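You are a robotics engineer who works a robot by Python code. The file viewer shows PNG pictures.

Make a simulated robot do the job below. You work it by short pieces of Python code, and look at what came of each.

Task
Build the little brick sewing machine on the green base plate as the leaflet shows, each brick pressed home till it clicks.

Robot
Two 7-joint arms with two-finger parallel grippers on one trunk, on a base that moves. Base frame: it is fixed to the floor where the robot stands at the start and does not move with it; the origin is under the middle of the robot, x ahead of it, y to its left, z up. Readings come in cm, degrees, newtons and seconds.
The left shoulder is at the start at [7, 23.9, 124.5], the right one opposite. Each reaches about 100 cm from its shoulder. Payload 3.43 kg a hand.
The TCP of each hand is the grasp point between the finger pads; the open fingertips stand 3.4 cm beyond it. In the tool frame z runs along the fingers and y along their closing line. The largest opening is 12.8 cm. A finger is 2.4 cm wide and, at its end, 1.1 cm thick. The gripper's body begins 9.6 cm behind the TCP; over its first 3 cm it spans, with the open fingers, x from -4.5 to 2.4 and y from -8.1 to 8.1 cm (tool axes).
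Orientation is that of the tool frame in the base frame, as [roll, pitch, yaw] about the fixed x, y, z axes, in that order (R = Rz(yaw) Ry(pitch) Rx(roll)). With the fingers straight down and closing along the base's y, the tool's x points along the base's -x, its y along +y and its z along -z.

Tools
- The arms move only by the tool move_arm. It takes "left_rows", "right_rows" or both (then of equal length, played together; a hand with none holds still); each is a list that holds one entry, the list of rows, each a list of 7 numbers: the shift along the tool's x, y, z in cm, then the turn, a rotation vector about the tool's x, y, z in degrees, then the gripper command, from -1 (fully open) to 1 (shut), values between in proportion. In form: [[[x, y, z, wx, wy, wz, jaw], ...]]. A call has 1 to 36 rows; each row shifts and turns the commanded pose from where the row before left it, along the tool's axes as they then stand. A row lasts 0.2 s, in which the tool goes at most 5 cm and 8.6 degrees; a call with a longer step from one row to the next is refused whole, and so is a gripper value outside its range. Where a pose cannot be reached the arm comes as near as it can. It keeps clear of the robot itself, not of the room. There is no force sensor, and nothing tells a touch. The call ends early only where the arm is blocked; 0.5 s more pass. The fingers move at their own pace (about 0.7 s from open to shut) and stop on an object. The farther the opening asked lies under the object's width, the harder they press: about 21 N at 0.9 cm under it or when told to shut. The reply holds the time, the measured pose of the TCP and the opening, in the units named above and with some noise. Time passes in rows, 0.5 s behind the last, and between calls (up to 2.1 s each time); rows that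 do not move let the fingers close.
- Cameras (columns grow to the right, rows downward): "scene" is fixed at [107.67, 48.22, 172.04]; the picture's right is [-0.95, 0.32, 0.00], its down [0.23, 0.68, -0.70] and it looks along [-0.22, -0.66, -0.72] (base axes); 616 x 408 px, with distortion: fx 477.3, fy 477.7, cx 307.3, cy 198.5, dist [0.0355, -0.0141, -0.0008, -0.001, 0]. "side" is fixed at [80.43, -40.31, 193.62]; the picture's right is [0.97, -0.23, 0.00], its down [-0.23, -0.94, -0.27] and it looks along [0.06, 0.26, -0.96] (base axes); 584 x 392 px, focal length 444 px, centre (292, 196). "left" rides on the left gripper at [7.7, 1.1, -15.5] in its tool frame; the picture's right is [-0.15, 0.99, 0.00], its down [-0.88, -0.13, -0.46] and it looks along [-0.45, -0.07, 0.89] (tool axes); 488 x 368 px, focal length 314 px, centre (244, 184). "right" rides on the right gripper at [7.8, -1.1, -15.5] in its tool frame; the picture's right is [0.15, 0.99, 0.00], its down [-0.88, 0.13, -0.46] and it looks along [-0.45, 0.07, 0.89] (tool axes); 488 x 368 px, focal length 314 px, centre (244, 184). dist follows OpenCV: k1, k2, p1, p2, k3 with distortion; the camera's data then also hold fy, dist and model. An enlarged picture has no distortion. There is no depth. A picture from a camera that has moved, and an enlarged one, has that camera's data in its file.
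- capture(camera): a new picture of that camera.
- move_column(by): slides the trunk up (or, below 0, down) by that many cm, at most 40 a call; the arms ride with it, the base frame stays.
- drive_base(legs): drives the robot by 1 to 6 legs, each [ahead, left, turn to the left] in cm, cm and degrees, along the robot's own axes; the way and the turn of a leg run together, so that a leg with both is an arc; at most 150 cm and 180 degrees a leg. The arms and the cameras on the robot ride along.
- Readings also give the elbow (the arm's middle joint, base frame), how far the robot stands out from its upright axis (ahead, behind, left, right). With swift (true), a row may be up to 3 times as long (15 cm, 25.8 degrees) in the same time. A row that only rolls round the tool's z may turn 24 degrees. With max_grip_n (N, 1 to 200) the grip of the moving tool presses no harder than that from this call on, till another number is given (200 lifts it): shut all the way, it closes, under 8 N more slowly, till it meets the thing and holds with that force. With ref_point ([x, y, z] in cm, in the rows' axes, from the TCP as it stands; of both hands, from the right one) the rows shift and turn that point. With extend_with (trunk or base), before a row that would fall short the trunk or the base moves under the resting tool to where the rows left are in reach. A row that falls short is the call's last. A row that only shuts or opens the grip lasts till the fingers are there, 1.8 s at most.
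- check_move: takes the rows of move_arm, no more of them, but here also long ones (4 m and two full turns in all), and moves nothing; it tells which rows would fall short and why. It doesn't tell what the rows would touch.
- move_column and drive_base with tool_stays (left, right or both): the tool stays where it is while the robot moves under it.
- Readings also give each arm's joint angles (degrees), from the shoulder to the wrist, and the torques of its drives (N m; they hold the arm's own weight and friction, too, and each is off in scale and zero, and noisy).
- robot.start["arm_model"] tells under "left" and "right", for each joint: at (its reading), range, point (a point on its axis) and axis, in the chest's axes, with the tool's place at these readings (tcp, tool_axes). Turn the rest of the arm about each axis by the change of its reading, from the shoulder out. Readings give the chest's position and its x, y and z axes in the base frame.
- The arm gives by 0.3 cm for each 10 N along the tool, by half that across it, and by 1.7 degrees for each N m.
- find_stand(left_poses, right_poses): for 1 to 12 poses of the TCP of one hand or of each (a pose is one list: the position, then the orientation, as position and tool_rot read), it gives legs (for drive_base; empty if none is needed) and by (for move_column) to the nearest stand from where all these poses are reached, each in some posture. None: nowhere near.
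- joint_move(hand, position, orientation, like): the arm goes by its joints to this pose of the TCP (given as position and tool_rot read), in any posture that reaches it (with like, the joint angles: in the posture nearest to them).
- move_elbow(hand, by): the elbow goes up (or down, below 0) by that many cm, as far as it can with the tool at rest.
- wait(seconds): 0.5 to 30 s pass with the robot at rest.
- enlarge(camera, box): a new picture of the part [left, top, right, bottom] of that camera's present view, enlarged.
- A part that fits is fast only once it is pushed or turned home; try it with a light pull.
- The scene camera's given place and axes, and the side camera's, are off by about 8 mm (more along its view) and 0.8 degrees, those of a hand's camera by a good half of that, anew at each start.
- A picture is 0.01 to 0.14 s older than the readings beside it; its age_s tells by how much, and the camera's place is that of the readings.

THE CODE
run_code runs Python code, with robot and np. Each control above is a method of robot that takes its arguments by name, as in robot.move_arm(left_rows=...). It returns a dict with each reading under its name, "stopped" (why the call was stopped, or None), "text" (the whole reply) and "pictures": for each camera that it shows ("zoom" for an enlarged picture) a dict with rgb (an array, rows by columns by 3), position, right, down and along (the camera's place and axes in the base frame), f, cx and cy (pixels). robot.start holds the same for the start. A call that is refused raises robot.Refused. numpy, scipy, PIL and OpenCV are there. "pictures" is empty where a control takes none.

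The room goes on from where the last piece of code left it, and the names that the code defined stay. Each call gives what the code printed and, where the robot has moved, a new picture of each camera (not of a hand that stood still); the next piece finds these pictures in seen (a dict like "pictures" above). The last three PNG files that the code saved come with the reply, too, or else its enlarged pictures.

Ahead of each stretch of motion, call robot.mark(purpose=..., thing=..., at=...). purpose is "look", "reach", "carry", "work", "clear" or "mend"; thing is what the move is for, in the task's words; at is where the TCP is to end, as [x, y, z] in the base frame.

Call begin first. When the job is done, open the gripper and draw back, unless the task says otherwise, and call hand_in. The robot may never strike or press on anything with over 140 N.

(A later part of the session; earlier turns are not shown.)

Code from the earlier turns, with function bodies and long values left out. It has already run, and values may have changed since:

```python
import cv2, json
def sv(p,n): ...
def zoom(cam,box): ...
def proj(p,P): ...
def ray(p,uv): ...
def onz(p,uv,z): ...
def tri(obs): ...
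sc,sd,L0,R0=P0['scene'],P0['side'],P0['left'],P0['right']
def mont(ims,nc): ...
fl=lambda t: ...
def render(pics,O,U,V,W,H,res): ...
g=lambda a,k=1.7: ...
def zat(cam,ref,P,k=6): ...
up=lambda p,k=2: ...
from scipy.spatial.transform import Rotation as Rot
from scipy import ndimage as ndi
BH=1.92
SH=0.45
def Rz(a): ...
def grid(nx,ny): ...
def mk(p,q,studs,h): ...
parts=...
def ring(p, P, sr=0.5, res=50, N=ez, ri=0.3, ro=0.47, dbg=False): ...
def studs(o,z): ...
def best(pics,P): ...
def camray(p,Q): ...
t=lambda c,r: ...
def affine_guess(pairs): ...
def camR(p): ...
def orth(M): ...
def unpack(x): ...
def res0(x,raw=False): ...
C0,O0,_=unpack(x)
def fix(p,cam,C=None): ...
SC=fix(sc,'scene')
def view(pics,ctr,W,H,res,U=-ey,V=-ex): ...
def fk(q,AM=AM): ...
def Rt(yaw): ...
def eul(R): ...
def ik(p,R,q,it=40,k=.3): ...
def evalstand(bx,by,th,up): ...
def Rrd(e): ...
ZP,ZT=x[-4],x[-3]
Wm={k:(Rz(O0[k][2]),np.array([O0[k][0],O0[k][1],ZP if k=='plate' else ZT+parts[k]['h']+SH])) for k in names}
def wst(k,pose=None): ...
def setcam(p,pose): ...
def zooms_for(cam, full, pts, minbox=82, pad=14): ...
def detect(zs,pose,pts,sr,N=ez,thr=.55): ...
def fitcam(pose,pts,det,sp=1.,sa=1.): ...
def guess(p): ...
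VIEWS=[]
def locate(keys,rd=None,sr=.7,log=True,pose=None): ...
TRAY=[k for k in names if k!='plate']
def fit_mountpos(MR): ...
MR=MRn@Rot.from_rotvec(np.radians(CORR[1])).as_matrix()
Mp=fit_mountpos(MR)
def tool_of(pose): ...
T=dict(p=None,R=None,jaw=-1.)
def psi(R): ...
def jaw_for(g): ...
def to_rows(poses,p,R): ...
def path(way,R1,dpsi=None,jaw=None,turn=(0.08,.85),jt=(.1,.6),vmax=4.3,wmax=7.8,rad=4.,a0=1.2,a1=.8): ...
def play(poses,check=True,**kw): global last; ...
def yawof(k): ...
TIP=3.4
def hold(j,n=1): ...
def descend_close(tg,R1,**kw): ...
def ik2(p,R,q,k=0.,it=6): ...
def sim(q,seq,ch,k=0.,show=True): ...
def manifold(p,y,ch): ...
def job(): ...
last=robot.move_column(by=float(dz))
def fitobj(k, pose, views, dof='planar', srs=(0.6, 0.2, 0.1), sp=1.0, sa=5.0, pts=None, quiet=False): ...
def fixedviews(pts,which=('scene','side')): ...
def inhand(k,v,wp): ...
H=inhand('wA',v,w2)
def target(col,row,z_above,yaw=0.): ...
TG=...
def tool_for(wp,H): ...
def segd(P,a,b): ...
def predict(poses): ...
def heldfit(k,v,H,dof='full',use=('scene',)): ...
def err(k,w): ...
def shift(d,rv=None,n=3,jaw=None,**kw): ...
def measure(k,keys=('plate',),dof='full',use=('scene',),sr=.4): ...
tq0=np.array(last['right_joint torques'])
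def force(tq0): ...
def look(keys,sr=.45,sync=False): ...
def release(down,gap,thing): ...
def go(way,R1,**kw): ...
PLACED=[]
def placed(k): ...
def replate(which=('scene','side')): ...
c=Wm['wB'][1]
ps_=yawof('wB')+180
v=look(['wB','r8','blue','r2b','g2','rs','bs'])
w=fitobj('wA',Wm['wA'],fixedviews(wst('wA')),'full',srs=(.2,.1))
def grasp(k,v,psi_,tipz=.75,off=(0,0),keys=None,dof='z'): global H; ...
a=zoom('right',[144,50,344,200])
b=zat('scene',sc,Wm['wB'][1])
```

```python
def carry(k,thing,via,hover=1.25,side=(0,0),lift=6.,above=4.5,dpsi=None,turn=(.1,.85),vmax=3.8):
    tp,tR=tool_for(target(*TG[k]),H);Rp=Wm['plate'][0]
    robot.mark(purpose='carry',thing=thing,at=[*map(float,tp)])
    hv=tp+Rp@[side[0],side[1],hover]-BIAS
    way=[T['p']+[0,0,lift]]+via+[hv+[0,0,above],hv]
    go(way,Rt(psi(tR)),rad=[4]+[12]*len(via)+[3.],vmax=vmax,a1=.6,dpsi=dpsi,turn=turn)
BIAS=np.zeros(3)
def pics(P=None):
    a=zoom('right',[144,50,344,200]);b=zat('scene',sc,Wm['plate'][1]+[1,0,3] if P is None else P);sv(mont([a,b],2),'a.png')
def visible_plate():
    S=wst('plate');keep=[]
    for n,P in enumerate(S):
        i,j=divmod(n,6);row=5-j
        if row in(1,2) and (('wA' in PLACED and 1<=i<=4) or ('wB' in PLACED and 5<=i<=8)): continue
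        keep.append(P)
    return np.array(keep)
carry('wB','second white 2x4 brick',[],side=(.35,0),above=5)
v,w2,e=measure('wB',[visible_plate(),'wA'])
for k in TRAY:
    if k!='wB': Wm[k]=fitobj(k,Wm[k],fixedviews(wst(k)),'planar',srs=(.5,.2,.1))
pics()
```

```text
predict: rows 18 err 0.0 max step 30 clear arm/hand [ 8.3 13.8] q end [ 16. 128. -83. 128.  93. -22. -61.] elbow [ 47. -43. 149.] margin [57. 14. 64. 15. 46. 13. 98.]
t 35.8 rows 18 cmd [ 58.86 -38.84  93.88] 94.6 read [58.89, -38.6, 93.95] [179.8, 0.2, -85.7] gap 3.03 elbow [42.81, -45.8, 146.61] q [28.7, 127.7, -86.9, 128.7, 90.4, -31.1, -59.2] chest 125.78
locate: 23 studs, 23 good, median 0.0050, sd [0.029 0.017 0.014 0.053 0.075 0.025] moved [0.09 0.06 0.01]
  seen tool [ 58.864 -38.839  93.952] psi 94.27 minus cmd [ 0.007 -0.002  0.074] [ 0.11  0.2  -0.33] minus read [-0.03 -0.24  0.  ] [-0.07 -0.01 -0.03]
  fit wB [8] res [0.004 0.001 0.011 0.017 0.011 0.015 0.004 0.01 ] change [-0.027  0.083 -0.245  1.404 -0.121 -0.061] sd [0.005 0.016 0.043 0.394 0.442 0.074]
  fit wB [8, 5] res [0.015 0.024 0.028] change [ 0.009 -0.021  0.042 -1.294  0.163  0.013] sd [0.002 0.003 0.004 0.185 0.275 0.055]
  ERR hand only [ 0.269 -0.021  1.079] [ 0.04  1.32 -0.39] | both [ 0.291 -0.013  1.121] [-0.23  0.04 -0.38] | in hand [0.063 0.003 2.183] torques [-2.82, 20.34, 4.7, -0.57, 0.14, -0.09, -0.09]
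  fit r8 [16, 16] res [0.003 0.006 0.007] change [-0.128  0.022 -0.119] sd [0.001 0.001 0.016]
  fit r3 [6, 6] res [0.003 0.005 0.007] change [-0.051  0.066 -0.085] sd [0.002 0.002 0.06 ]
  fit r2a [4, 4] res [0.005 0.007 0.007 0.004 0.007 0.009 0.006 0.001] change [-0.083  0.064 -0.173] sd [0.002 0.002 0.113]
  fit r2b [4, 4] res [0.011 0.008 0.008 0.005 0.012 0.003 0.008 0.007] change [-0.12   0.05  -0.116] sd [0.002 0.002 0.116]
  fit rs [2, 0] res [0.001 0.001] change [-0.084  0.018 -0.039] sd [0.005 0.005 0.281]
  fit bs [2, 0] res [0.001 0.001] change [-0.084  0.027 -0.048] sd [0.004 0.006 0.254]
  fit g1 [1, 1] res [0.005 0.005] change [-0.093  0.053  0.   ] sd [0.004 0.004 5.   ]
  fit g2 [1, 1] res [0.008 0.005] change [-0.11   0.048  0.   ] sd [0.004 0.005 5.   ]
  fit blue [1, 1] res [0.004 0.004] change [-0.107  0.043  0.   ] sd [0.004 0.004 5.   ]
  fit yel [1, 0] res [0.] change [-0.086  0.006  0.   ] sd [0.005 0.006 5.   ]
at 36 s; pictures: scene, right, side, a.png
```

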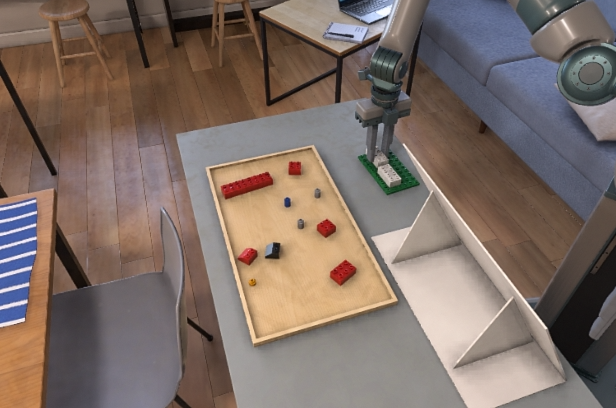

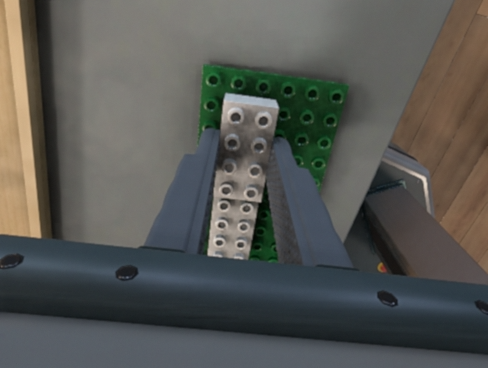

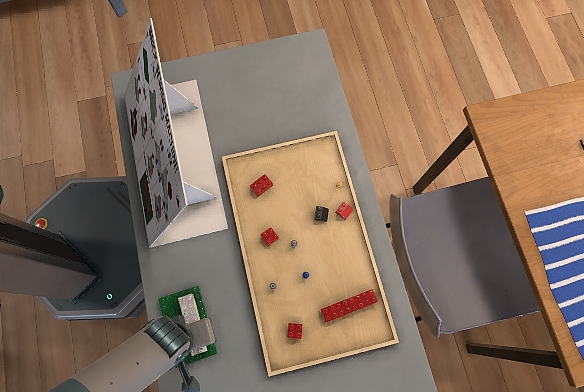

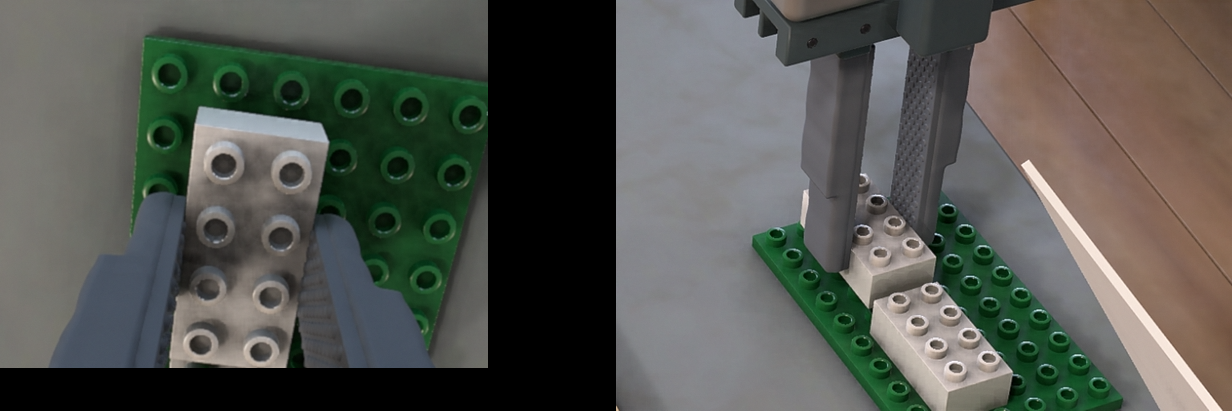

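```python
TIP=3.75
def align(e,h,n=2,bias=(0,0),tilt=False):
    Rp=Wm['plate'][0];rv=Rp@np.array([-e[1][0]*tilt,-e[1][1]*tilt,-e[1][2]])
    return shift(Rp@[bias[0]-e[0][0],bias[1]-e[0][1],h-e[0][2]],rv,n=n)
play(align(e,.56,bias=(.04,0)))
v,w2,e=measure('wB',[visible_plate(),'wA']);pics()
```

```text
t 36.6 rows 2 cmd [ 58.85 -38.59  93.32] 95.0 read [58.83, -38.12, 93.4] [179.7, 0.1, -85.2] gap 3.03 elbow [43.02, -45.98, 145.98] q [28.5, 126.9, -87.0, 128.8, 89.0, -30.9, -58.2] chest 125.78
locate: 23 studs, 22 good, median 0.0052, sd [0.027 0.017 0.014 0.053 0.069 0.025] moved [ 0.16 -0.19  0.04]
  seen tool [ 58.865 -38.579  93.443] psi 94.76 minus cmd [0.015 0.008 0.127] [ 0.11  0.35 -0.21] minus read [ 0.03 -0.46  0.04] [ 0.03  0.04 -0.04]
  fit wB [8] res [0.004 0.001 0.01  0.016 0.012 0.015 0.004 0.009] change [-0.029  0.084 -0.247  1.379 -0.098 -0.062] sd [0.005 0.016 0.042 0.388 0.436 0.073]
  fit wB [8, 6] res [0.012 0.025 0.029] change [ 0.009 -0.022  0.05  -1.451  0.091  0.065] sd [0.002 0.003 0.004 0.114 0.253 0.051]
  ERR hand only [ 0.009 -0.004  0.569] [-0.13  1.3   0.11] | both [0.032 0.003 0.618] [-0.34 -0.13  0.17] | in hand [0.064 0.004 2.177] torques [-2.71, 20.16, 4.32, 0.01, 0.03, 0.04, 0.04]
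at 37 s; pictures: scene, right, side, a.png
```

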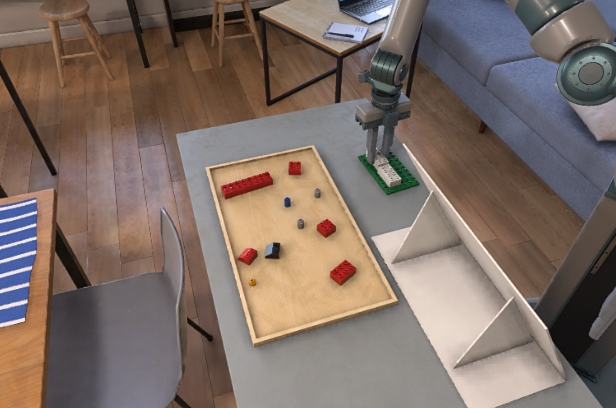

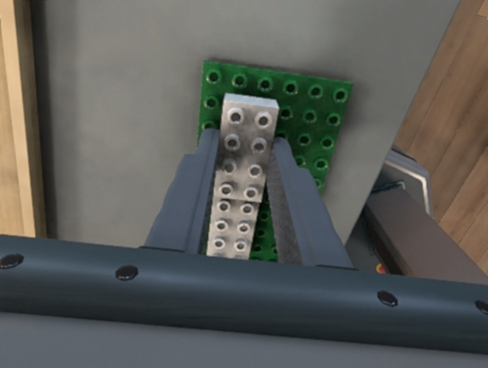

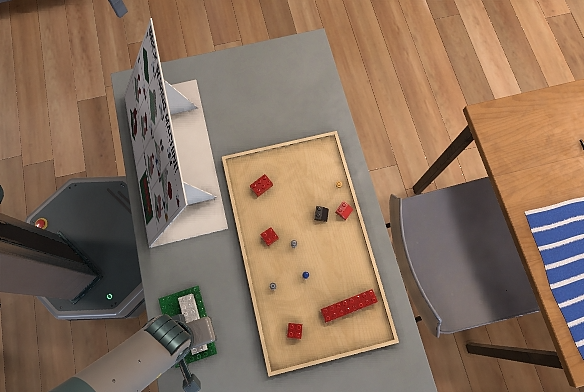

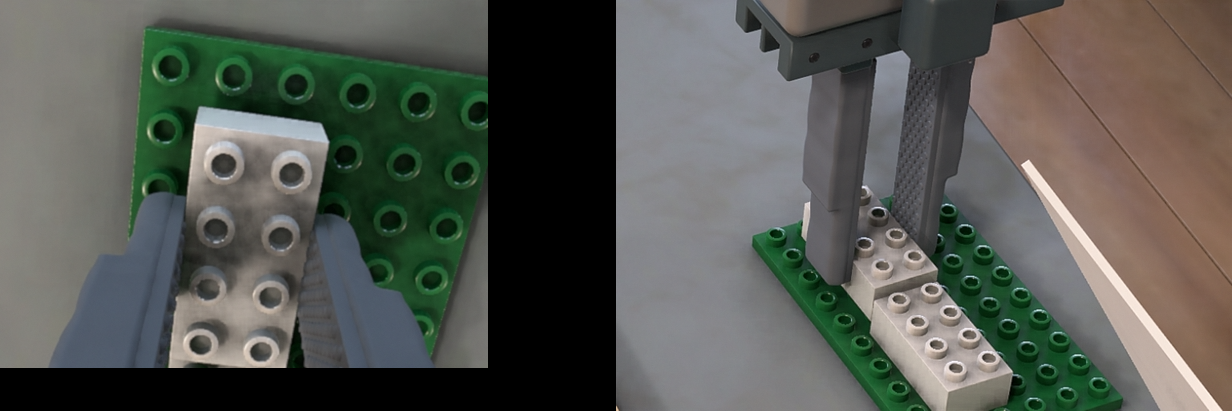

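```python
def press(k,thing,e,depth,bias=(0,0),n=5):
    global tq0,ZC
    tp,_=tool_for(target(*TG[k]),H);robot.mark(purpose='work',thing=thing,at=[*map(float,tp)])
    tq0=np.array(last['right_joint torques']);Rp=Wm['plate'][0]
    p0=T['p'].copy();dxy=Rp@[bias[0]-e[0][0],bias[1]-e[0][1],0];ZC=p0[2]-e[0][2]
    R1=Rz(-e[1][2]*.7)@T['R'];h=e[0][2];zs=[]
    if h>.75: zs.append(.58)
    zs+=[min(h,.58)-.2,.1,-.25*depth,-.65*depth,-depth]
    play([(np.array([p0[0]+dxy[0],p0[1]+dxy[1],ZC+z]),R1,T['jaw']) for z in zs])
    print('  force',force(tq0))
press('wB','second white 2x4 brick',e,1.0,bias=(.01,0))
v,w2,e=measure('wB',[visible_plate(),'wA']);pics()
```

```text
t 37.9 rows 5 cmd [ 58.84 -38.56  91.7 ] 94.9 read [59.02, -38.18, 92.81] [180.0, -0.1, -85.3] gap 3.04 elbow [43.68, -46.29, 145.73] q [28.2, 125.6, -87.5, 128.2, 87.0, -30.3, -56.3] chest 125.82
  force [  0.3   1.2 -27.8]
locate: 23 studs, 23 good, median 0.0051, sd [0.025 0.016 0.014 0.052 0.068 0.024] moved [-0.08 -0.06 -0.  ]
  seen tool [ 58.844 -38.539  92.795] psi 94.55 minus cmd [-0.     0.025  1.096] [-0.18 -0.02 -0.31] minus read [-0.18 -0.36 -0.02] [-0.08 -0.01 -0.15]
  fit wB [8] res [0.003 0.001 0.009 0.015 0.013 0.014 0.004 0.009] change [-0.029  0.083 -0.234  1.83  -0.161 -0.054] sd [0.005 0.016 0.042 0.391 0.441 0.071]
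  fit wB [8, 5] res [0.011 0.035 0.039] change [ 0.01  -0.02   0.023 -1.514  0.296 -0.016] sd [0.002 0.003 0.004 0.147 0.234 0.055]
  ERR hand only [-0.02  -0.01  -0.066] [ 0.32  1.43 -0.1 ] | both [ 0.001 -0.002 -0.043] [-0.1  -0.06 -0.12] | in hand [0.062 0.006 2.19 ] torques [-4.28, 10.32, 0.25, 0.97, 0.13, 0.4, 0.0]
at 38 s; pictures: scene, right, side, a.png
```

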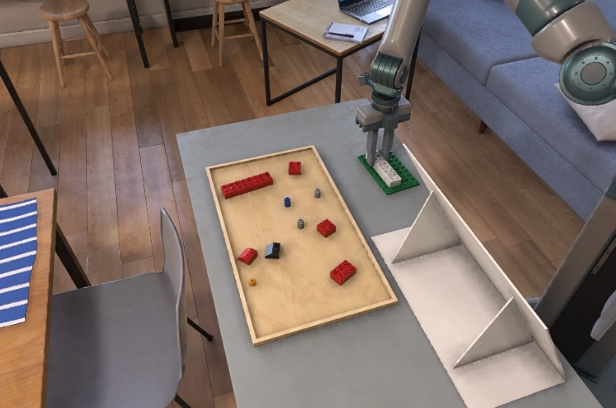

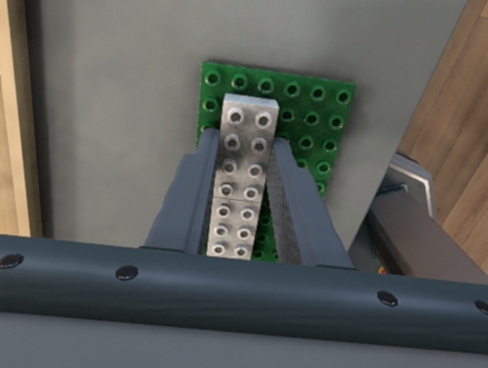

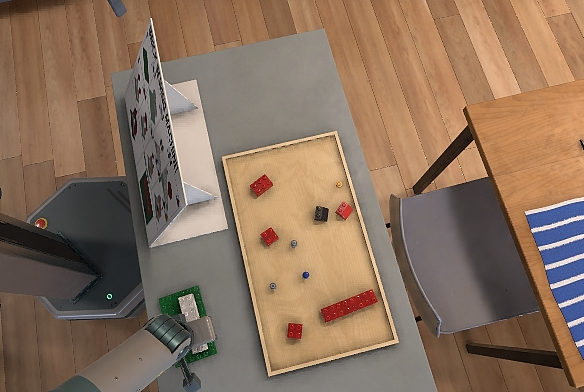

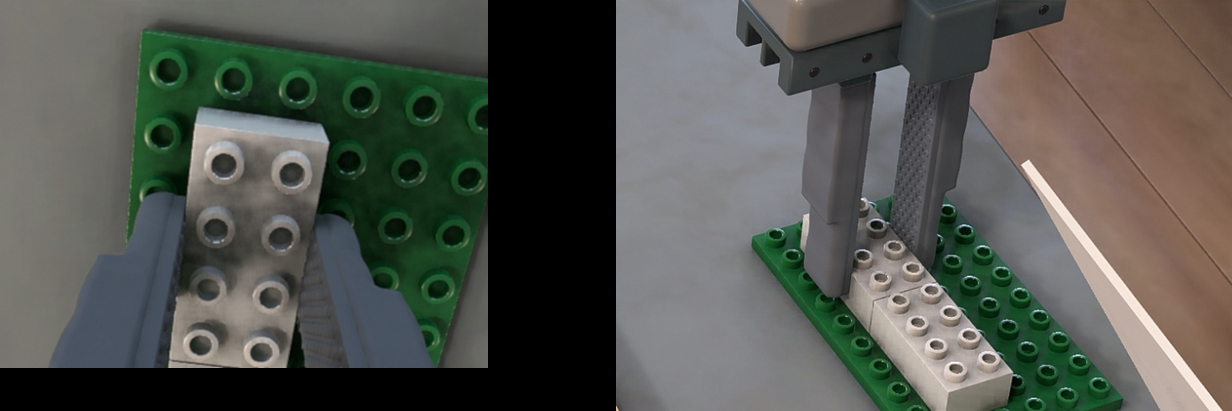

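```python
def pull(k,up=.2):
    play(shift([0,0,ZC+up-T['p'][2]],n=3))
    S=np.vstack([visible_plate()]);vw=fixedviews(S)
    R,o=Wm['plate'];loc=(S-o)@R
    pl=fitobj('plate',Wm['plate'],vw,'full',srs=(.45,.2,.1),pts=loc)
    t_=target(*TG[k])[1];tl=(t_-o)@R;lift=(pl[0]@tl+pl[1]-t_)[2]
    print('  PULL: plate under the part rose by',round(lift,3),'force',force(tq0));return lift
lift=pull('wB')
if lift>.08:
    release(.2,4.6,'second white 2x4 brick');placed('wB')
    c=Wm['g1'][1];ps_=yawof('plate')+180
    robot.mark(purpose='reach',thing='first grey round brick',at=[c[0],c[1],92.9])
    go([T['p']+[0,0,6],[c[0]-1,c[1]-1,100],[c[0],c[1],96]],Rt(ps_),rad=[4,4],jaw=jaw_for(3.4))
    v=look(TRAY);replate()
pics()
```

```text
t 39.2 rows 3 cmd [ 58.84 -38.56  92.9 ] 94.9 read [58.94, -38.2, 92.94] [179.6, 0.2, -85.3] gap 3.03 elbow [43.36, -46.15, 145.66] q [28.1, 126.1, -87.2, 128.6, 87.6, -30.4, -56.9] chest 125.66
  fit plate [28, 20] res [0.005 0.012 0.015] change [0.048 0.017 0.154 0.184 0.287 0.195] sd [0.001 0.001 0.002 0.021 0.024 0.01 ]
  PULL: plate under the part rose by 0.135 force [-1.3  1.2  4.6]
t 40.7 rows 2 cmd [ 58.84 -38.56  92.7 ] 94.9 read [58.82, -38.23, 92.72] [-179.9, 0.0, -85.3] gap 4.55 elbow [43.29, -46.04, 146.04] q [28.1, 126.0, -87.8, 129.0, 85.7, -29.8, -55.2] chest 125.66
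predict: rows 13 err 0.0 max step 9 clear arm/hand [12.   6.4] q end [ 10.  88. -17.  99.  87. -83. -52.] elbow [ 59. -44. 124.] margin [ 75.  16.  60.  15.  61.  32. 107.]
t 44.4 rows 13 cmd [ 85.15 -23.3   96.  ] 94.8 read [85.12, -22.97, 96.1] [179.9, 0.2, -85.1] gap 3.38 elbow [58.59, -43.67, 124.87] q [7.6, 89.3, -15.9, 100.3, 87.9, -81.7, -51.1] chest 125.67
locate: 6 studs, 6 good, median 0.0049, sd [0.036 0.032 0.013 0.103 0.071 0.036] moved [ 0.21 -0.05  0.01]
  seen tool [ 85.146 -23.328  96.107] psi 94.84 minus cmd [ 0.001 -0.032  0.107] [0.08 0.38 0.05] minus read [ 0.03 -0.36  0.01] [-0.11  0.26 -0.06]
  fit plate [34, 20] res [0.007 0.013 0.018] change [-0.05   0.018  0.184] sd [0.001 0.001 0.009]
at 44 s; pictures: scene, right, side, a.png
```

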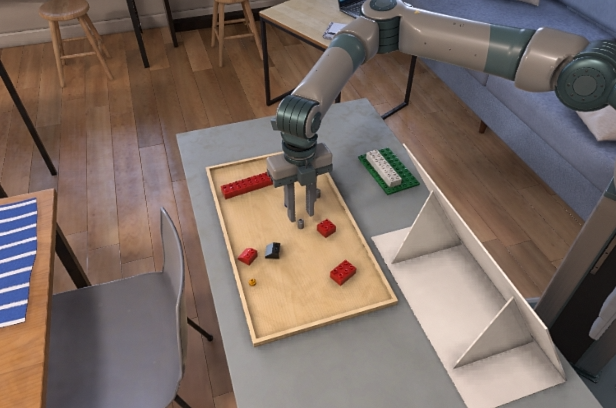

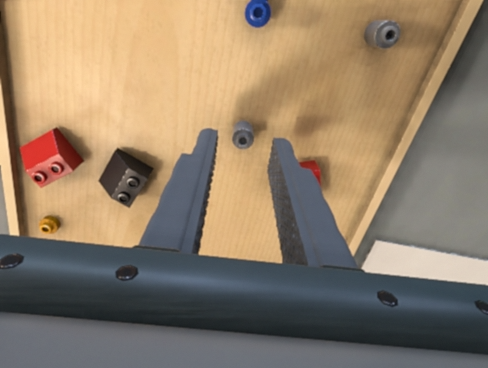

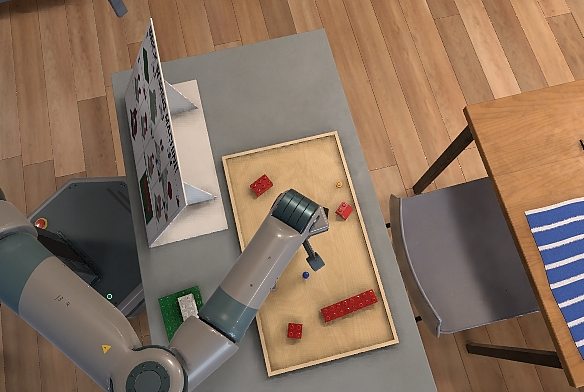

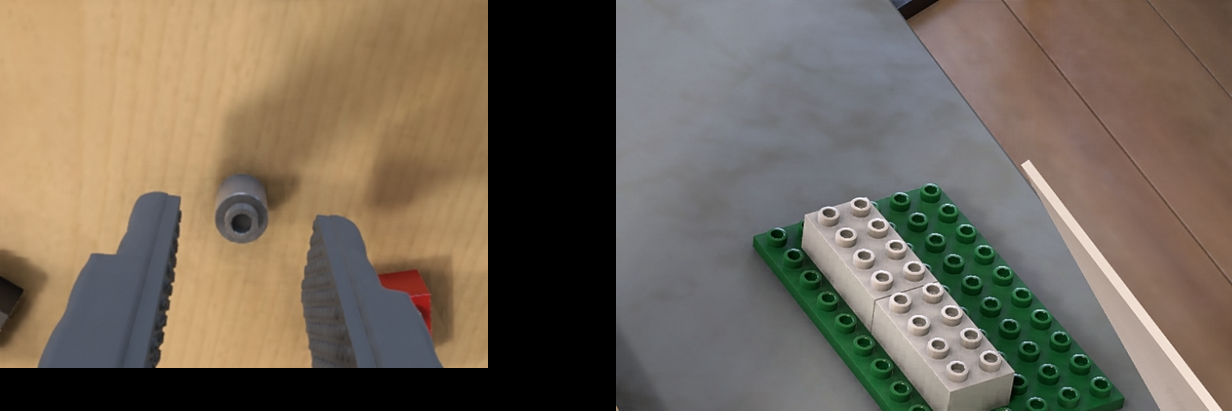

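```python
def grasp(k,v,psi_,tipz=.72,off=(0,0),uselook=True,**kw):
    global H
    c=Wm[k][1];T['p']=v['tool'][0].copy()
    descend_close([c[0]+off[0],c[1]+off[1],ZT+tipz+TIP],Rt(psi_),**kw)
    R_=Rrd(last['right_tool_rot']);p_=T['p'].copy();others=[j for j in TRAY if j!=k]
    if uselook:
        try:
            v2=look(others)
            if v2['sd'][:3].max()<.09: p_,R_=v2['tool']
        except Exception as ex_: print('  no look',repr(ex_)[:60])
    full=robot.capture(camera='right')['pictures']['right'];cp=(p_+R_@Mp,R_@MR);pts=wst(k)
    zs=zooms_for('right',setcam(full,cp),pts)
    w=fitobj(k,Wm[k],[(zs,cp)],'planar',srs=(.4,.15,.1))
    if len(pts)==1: w=(Rz(psi(R_)-180),w[1])
    H=(R_.T@w[0],R_.T@(w[1]-p_));print('  in hand',H[1].round(3),eul(H[0]).round(2))
grasp('g1',v,ps_)
pics(Wm['g1'][1])
```

```text
t 46.3 rows 5 cmd [ 85.15 -23.3   92.9 ] 94.8 read [85.33, -23.1, 92.8] [179.8, 0.2, -85.1] gap 1.46 elbow [58.8, -43.73, 122.29] q [6.9, 86.2, -16.8, 99.1, 84.8, -80.7, -51.4] chest 125.68
locate: 6 studs, 6 good, median 0.0014, sd [0.017 0.024 0.013 0.072 0.041 0.012] moved [0.04 0.16 0.03]
  seen tool [ 85.217 -23.269  92.81 ] psi 94.81 minus cmd [ 0.072  0.028 -0.093] [0.   0.37 0.02] minus read [-0.11 -0.17  0.01] [-0.18  0.15 -0.09]
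  fit g1 [1] res [0.] change [ 0.077 -0.1    0.   ] sd [0.005 0.005 5.   ]
  in hand [ 0.129 -0.007  2.007] [-179.63    0.04    0.  ]
at 46 s; pictures: scene, right, side, a.png
```

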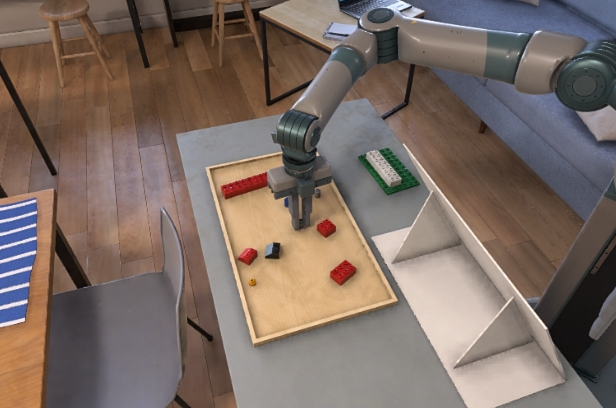

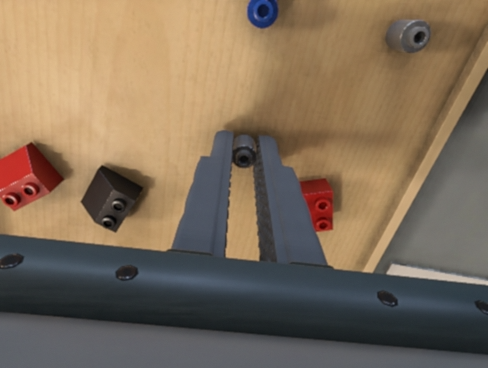

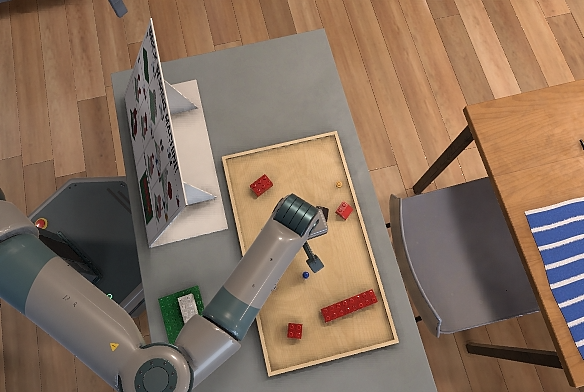

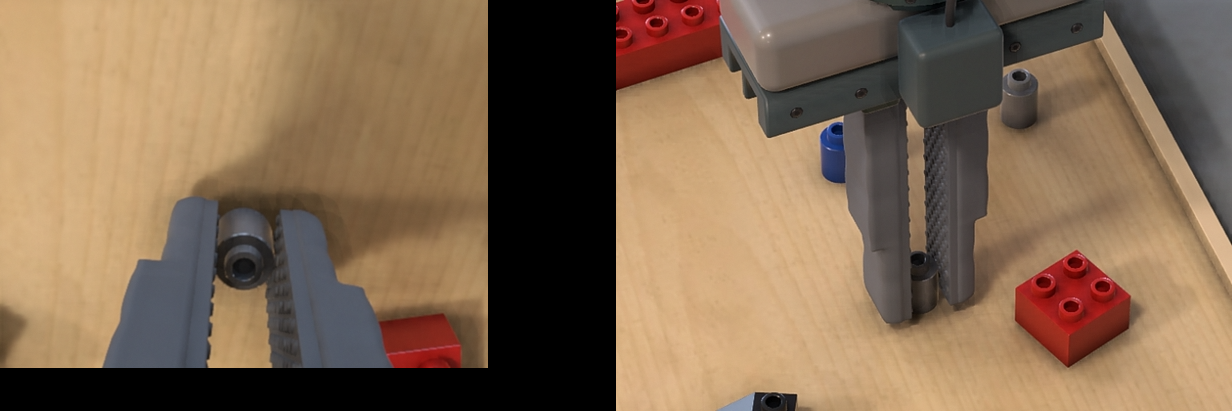

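```python
def circ(c,R,r,n=40): a_=np.linspace(0,2*np.pi,n);return c+r*(np.cos(a_)[:,None]*R[:,0]+np.sin(a_)[:,None]*R[:,1])
DIM=dict(wA=(4,2),wB=(4,2),r8=(8,2),r3=(3,2),r2a=(2,2),r2b=(2,2),rs=(2,2),bs=(2,2),plate=(10,6))
def wire(k,w):
    R,o=w;h=parts[k]['h'] or .64;L=[circ(P,R,r) for P in wst(k,w) for r in(.47,)]
    if k in DIM:
        a_,b_=DIM[k][0]*.8-.01,DIM[k][1]*.8-.01;top=0 if k in('rs','bs') else a_
        L+=[np.array([[x2,-b_,z],[x2,b_,z],[-a_,b_,z],[-a_,-b_,z],[x2,-b_,z]])@R.T+o for z,x2 in((-SH,top),(-SH-h,a_))]
    else: L+=[circ(o-R[:,2]*z,R,.785) for z in(SH,SH+h)]
    return L
def overlay(z,cp,items,k=2):
    im=up(z,k).copy();q=setcam(z,cp)
    for (n,w),col in zip(items,[(0,255,255),(255,255,0),(255,0,255),(0,255,0)]*4):
        for l in wire(n,w): cv2.polylines(im,[np.round((proj(q,l)*k-.5)*16).astype(np.int32)],False,col,1,cv2.LINE_AA,4)
    return im
def show(v,items,P,kz=6,gain=1.):
    z=zat('right',setcam(v['full'],v['pose']),P,kz);z2=zat('scene',SC,P);z['rgb']=g(z['rgb'],gain)
    sv(mont([overlay(z,v['pose'],items),overlay(z2,C0['scene'],items)[45:781,180:1050]],2),'a.png')
def held(v): p,R=v['tool'];return R@H[0],p+R@H[1]
v=VIEWS[-1];show(v,[('g1',held(v))],held(v)[1]-[0,0,1],gain=1.5)
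```

```text
at 46 s; pictures: a.png
```

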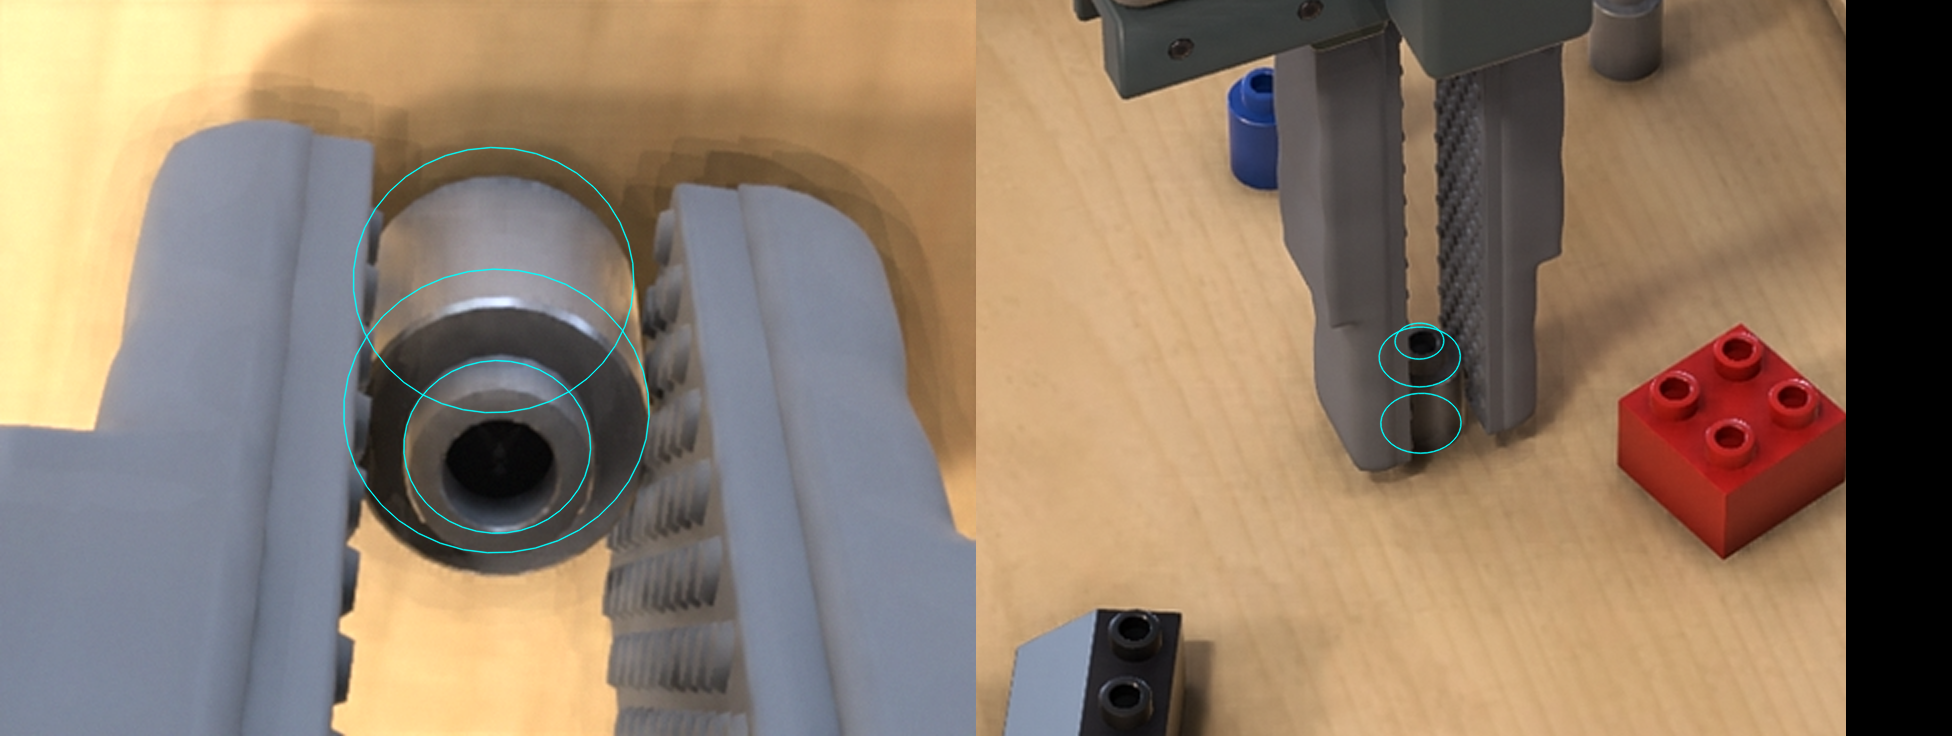

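```python
from scipy.optimize import minimize
RB=.755
def edgefit_round(k,w,z,cp,free_tilt=False,rng_=.3):
    q=setcam(z,cp);im=np.log(z['rgb'].astype(np.float32)+15);h=parts[k]['h']
    im=np.dstack([ndi.gaussian_filter(im[...,c],1.2) for c in range(3)])
    Gy,Gx=np.gradient(im,axis=(0,1));R,o=w
    f_=cp[0]-o;f_-=R[:,2]*(f_@R[:,2]);f_/=np.linalg.norm(f_);s_=np.cross(R[:,2],f_)
    arcs=[(0,.47,np.linspace(0,360,60,endpoint=False)),(0,.30,np.linspace(0,360,40,endpoint=False)),(SH,RB,np.r_[np.linspace(-55,55,30),np.linspace(125,235,30)]),(SH+h,RB,np.linspace(-55,55,30))]
    L=np.vstack([np.c_[r*np.cos(np.radians(a_)),r*np.sin(np.radians(a_)),-d*np.ones(len(a_))] for d,r,a_ in arcs]);B=np.c_[f_,s_,R[:,2]]
    Tn=np.c_[-L[:,1],L[:,0],0*L[:,0]]*.01
    def mk_(v): return Rot.from_rotvec(np.radians(v[2])*s_).as_matrix() if len(v)>2 else np.eye(3),o+v[0]*f_+v[1]*s_
    def sc_(v):
        Q,c=mk_(v);u=proj(q,L@(Q@B).T+c);t_=proj(q,(L+Tn)@(Q@B).T+c)-u;n=np.c_[-t_[:,1],t_[:,0]];n/=np.linalg.norm(n,axis=1)[:,None]
        co=[u[:,1]-.5,u[:,0]-.5];m=np.sqrt(sum((ndi.map_coordinates(Gx[...,c],co,order=1)*n[:,0]+ndi.map_coordinates(Gy[...,c],co,order=1)*n[:,1])**2 for c in range(3)))
        return -np.mean(m/(m+.06))
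    gs=np.arange(-rng_,rng_+.001,.02);v=min(([a_,b_] for a_ in gs for b_ in gs[::1] if abs(b_)<=.2),key=sc_)
    v=np.array(v+[0]*free_tilt,float);r_=minimize(sc_,v,method='Nelder-Mead',options=dict(initial_simplex=np.vstack([v,v+np.diag([.015,.015,1.][:len(v)])]),xatol=.001,fatol=1e-5))
    Q,c=mk_(r_.x);print('  edgefit',k,r_.x.round(3),'score',round(-r_.fun,3));return Q@R,c
def round_inhand(k,v,tilt=False):
    w=held(v);z=zat('right',setcam(v['full'],v['pose']),w[1]-[0,0,.8])
    w=edgefit_round(k,w,z,v['pose']);edgefit_round(k,w,z,v['pose'],True,.02)
    p,R=v['tool'];return R.T@w[0],R.T@(w[1]-p)
H=round_inhand('g1',v);print(H[1].round(3))
show(v,[('g1',held(v))],held(v)[1]-[0,0,1],gain=1.5)
```

```text
edgefit g1 [-0.156 -0.014] score 0.658
  edgefit g1 [-0.005 -0.    -0.699] score 0.679
[-0.023  0.032  2.008]
at 46 s; pictures: a.png
```

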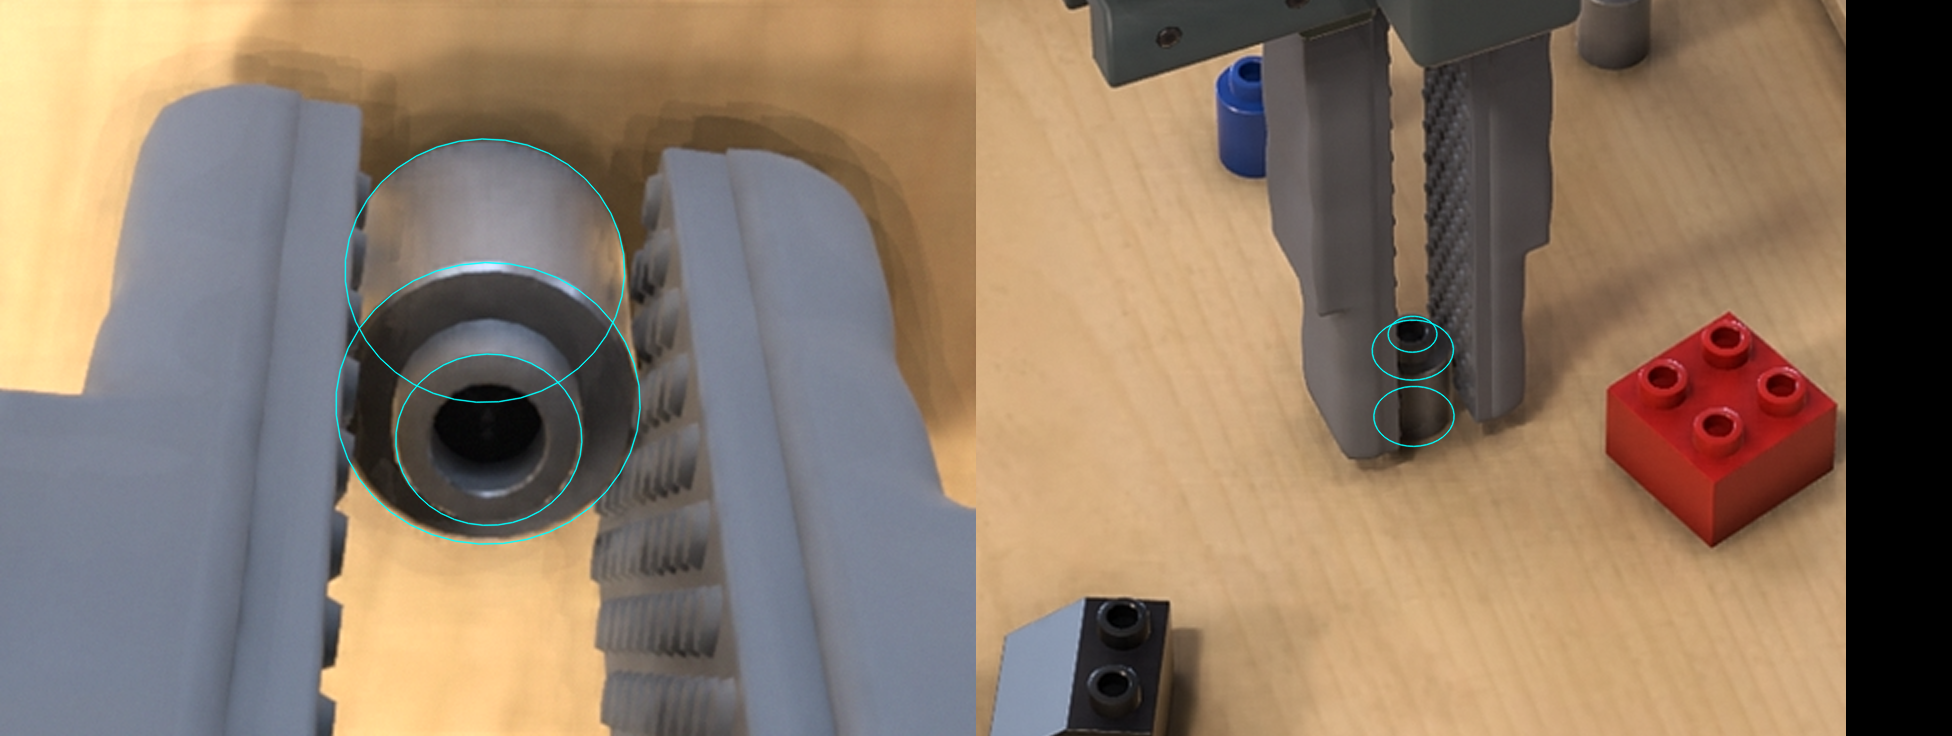

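```python
def refs():
    S=[visible_plate()]
    for k in PLACED:
        for P in wst(k):
            cov=False
            for j in PLACED:
                if j==k: continue
                R,o=Wm[j];l=(P-o)@R;d=DIM.get(j,(1,1))
                if abs(l[0])<d[0]*.8 and abs(l[1])<d[1]*.8 and 0<o[2]-P[2]<BH+.1: cov=True
            if not cov and k not in('g1','g2','blue','yel'): S.append(P[None])
    return [np.vstack(S)]
def measure_round(k):
    global H
    v=look(refs());H=round_inhand(k,v);w=held(v);e=err(k,w);e=(e[0],e[1]*[1,1,0])
    print('  ERR',*e,'in hand',H[1].round(3));return v,w,e
carry('g1','first grey round brick',[],hover=1.0,lift=7,above=4)
v,w,e=measure_round('g1')
show(v,[('g1',w),('wA',Wm['wA'])],w[1]-[0,0,1.5],kz=4,gain=1.3)
```

```text
predict: rows 14 err 0.0 max step 14 clear arm/hand [8.3 3.7] q end [ 24. 126. -76. 142.  76. -36. -34.] elbow [ 45. -45. 147.] margin [ 72.  17.  71.   2.  63.  32. 121.]
t 50.0 rows 14 cmd [ 57.29 -29.91  95.58] 95.0 read [57.43, -29.38, 95.68] [179.8, 0.2, -85.1] gap 1.46 elbow [44.95, -45.46, 146.92] q [24.7, 125.8, -76.3, 141.7, 75.4, -36.8, -33.7] chest 126.06
locate: 33 studs, 28 good, median 0.0067, sd [0.021 0.019 0.011 0.052 0.05  0.026] moved [ 0.1  -0.14 -0.06]
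  seen tool [ 57.377 -29.803  95.621] psi 94.83 minus cmd [0.084 0.102 0.046] [ 0.17  0.37 -0.15] minus read [-0.05 -0.42 -0.06] [-0.01  0.16 -0.07]
  edgefit g1 [0.007 0.005] score 0.638
  edgefit g1 [-0.008 -0.002 -0.704] score 0.668
  ERR [-0.095  0.098  1.046] [ 0.01  0.17 -0.  ] in hand [-0.017  0.027  2.008]
at 50 s; pictures: scene, right, side, a.png
```

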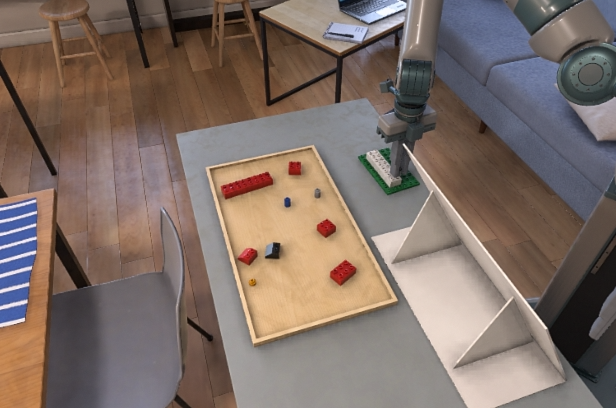

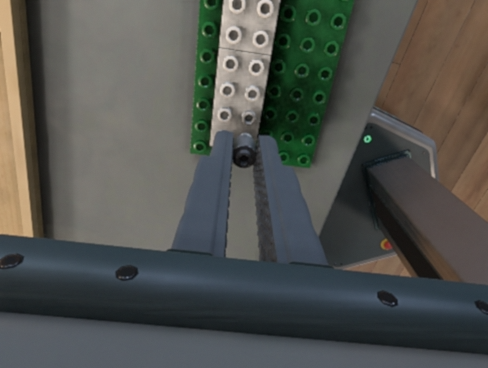

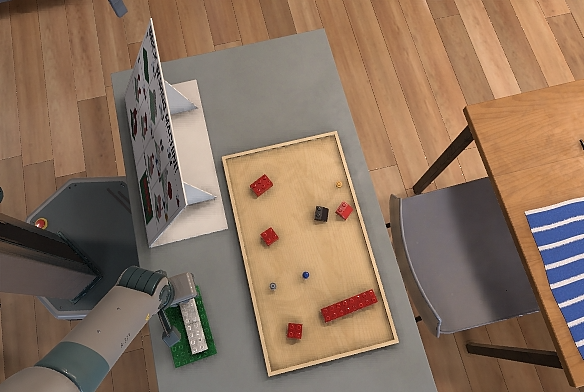

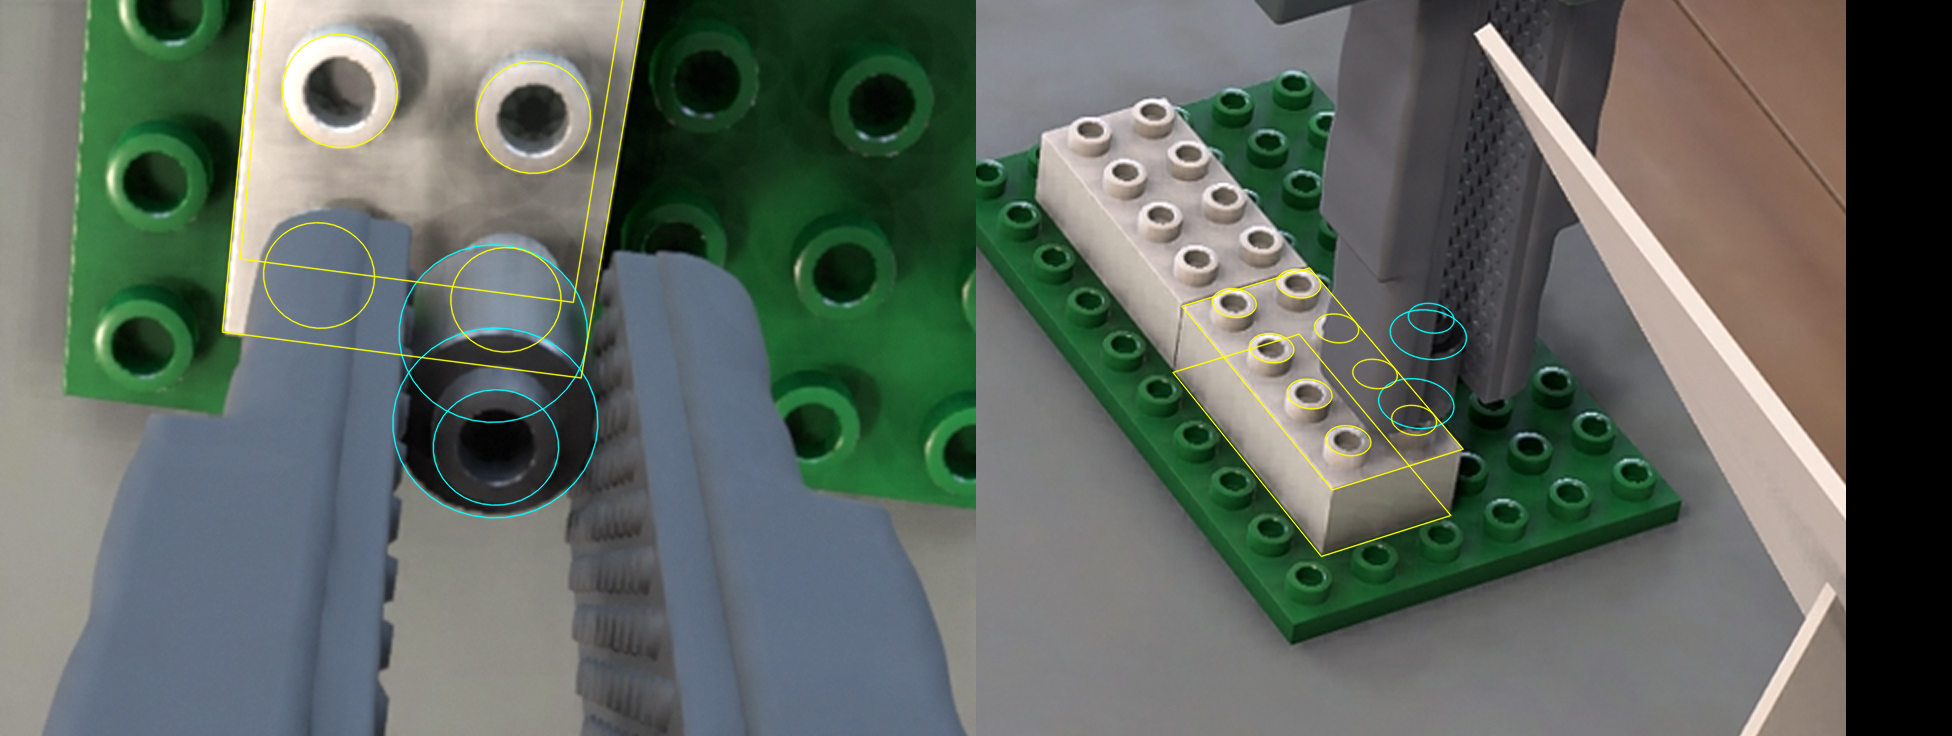

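```python
def press(k,thing,e,depth,bias=(0,0)):
    global tq0,ZC
    tp,_=tool_for(target(*TG[k]),H);robot.mark(purpose='work',thing=thing,at=[*map(float,tp)])
    tq0=np.array(last['right_joint torques']);Rp=Wm['plate'][0]
    p0=T['p'].copy();dxy=Rp@[bias[0]-e[0][0],bias[1]-e[0][1],0];ZC=p0[2]-e[0][2]
    R1=Rz(-e[1][2]*.8)@T['R'];h=e[0][2];zs=[]
    if h>.75: zs+=[max(h-.25,.65),.55]
    zs+=[.35,.1,-.25*depth,-.65*depth,-depth]
    play([(np.array([p0[0]+dxy[0],p0[1]+dxy[1],ZC+z]),R1,T['jaw']) for z in zs])
    print('  force',force(tq0))
press('g1','first grey round brick',e,.6)
v,w,e=measure_round('g1')
show(v,[('g1',target(*TG['g1'])),('wA',Wm['wA'])],w[1]-[0,0,1.],kz=5,gain=1.3)
```

```text
t 51.7 rows 7 cmd [ 57.2  -30.01  93.93] 95.0 read [57.36, -29.55, 94.55] [-180.0, 0.1, -85.2] gap 1.46 elbow [45.68, -45.35, 145.68] q [25.0, 124.1, -77.9, 141.1, 72.1, -36.5, -31.5] chest 126.07
  force [ -1.3  -0.9 -14.6]
locate: 32 studs, 26 good, median 0.0069, sd [0.02  0.019 0.01  0.054 0.051 0.025] moved [ 0.07 -0.04 -0.05]
  seen tool [ 57.258 -29.856  94.511] psi 94.94 minus cmd [0.054 0.153 0.582] [ 0.15  0.14 -0.04] minus read [-0.1  -0.31 -0.04] [0.05 0.13 0.14]
  edgefit g1 [-0.004  0.002] score 0.655
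  edgefit g1 [-0.006 -0.002 -0.741] score 0.672
  ERR [-0.055 -0.016 -0.065] [ 0.25  0.13 -0.  ] in hand [-0.021  0.026  2.008]
at 52 s; pictures: scene, right, side, a.png
```

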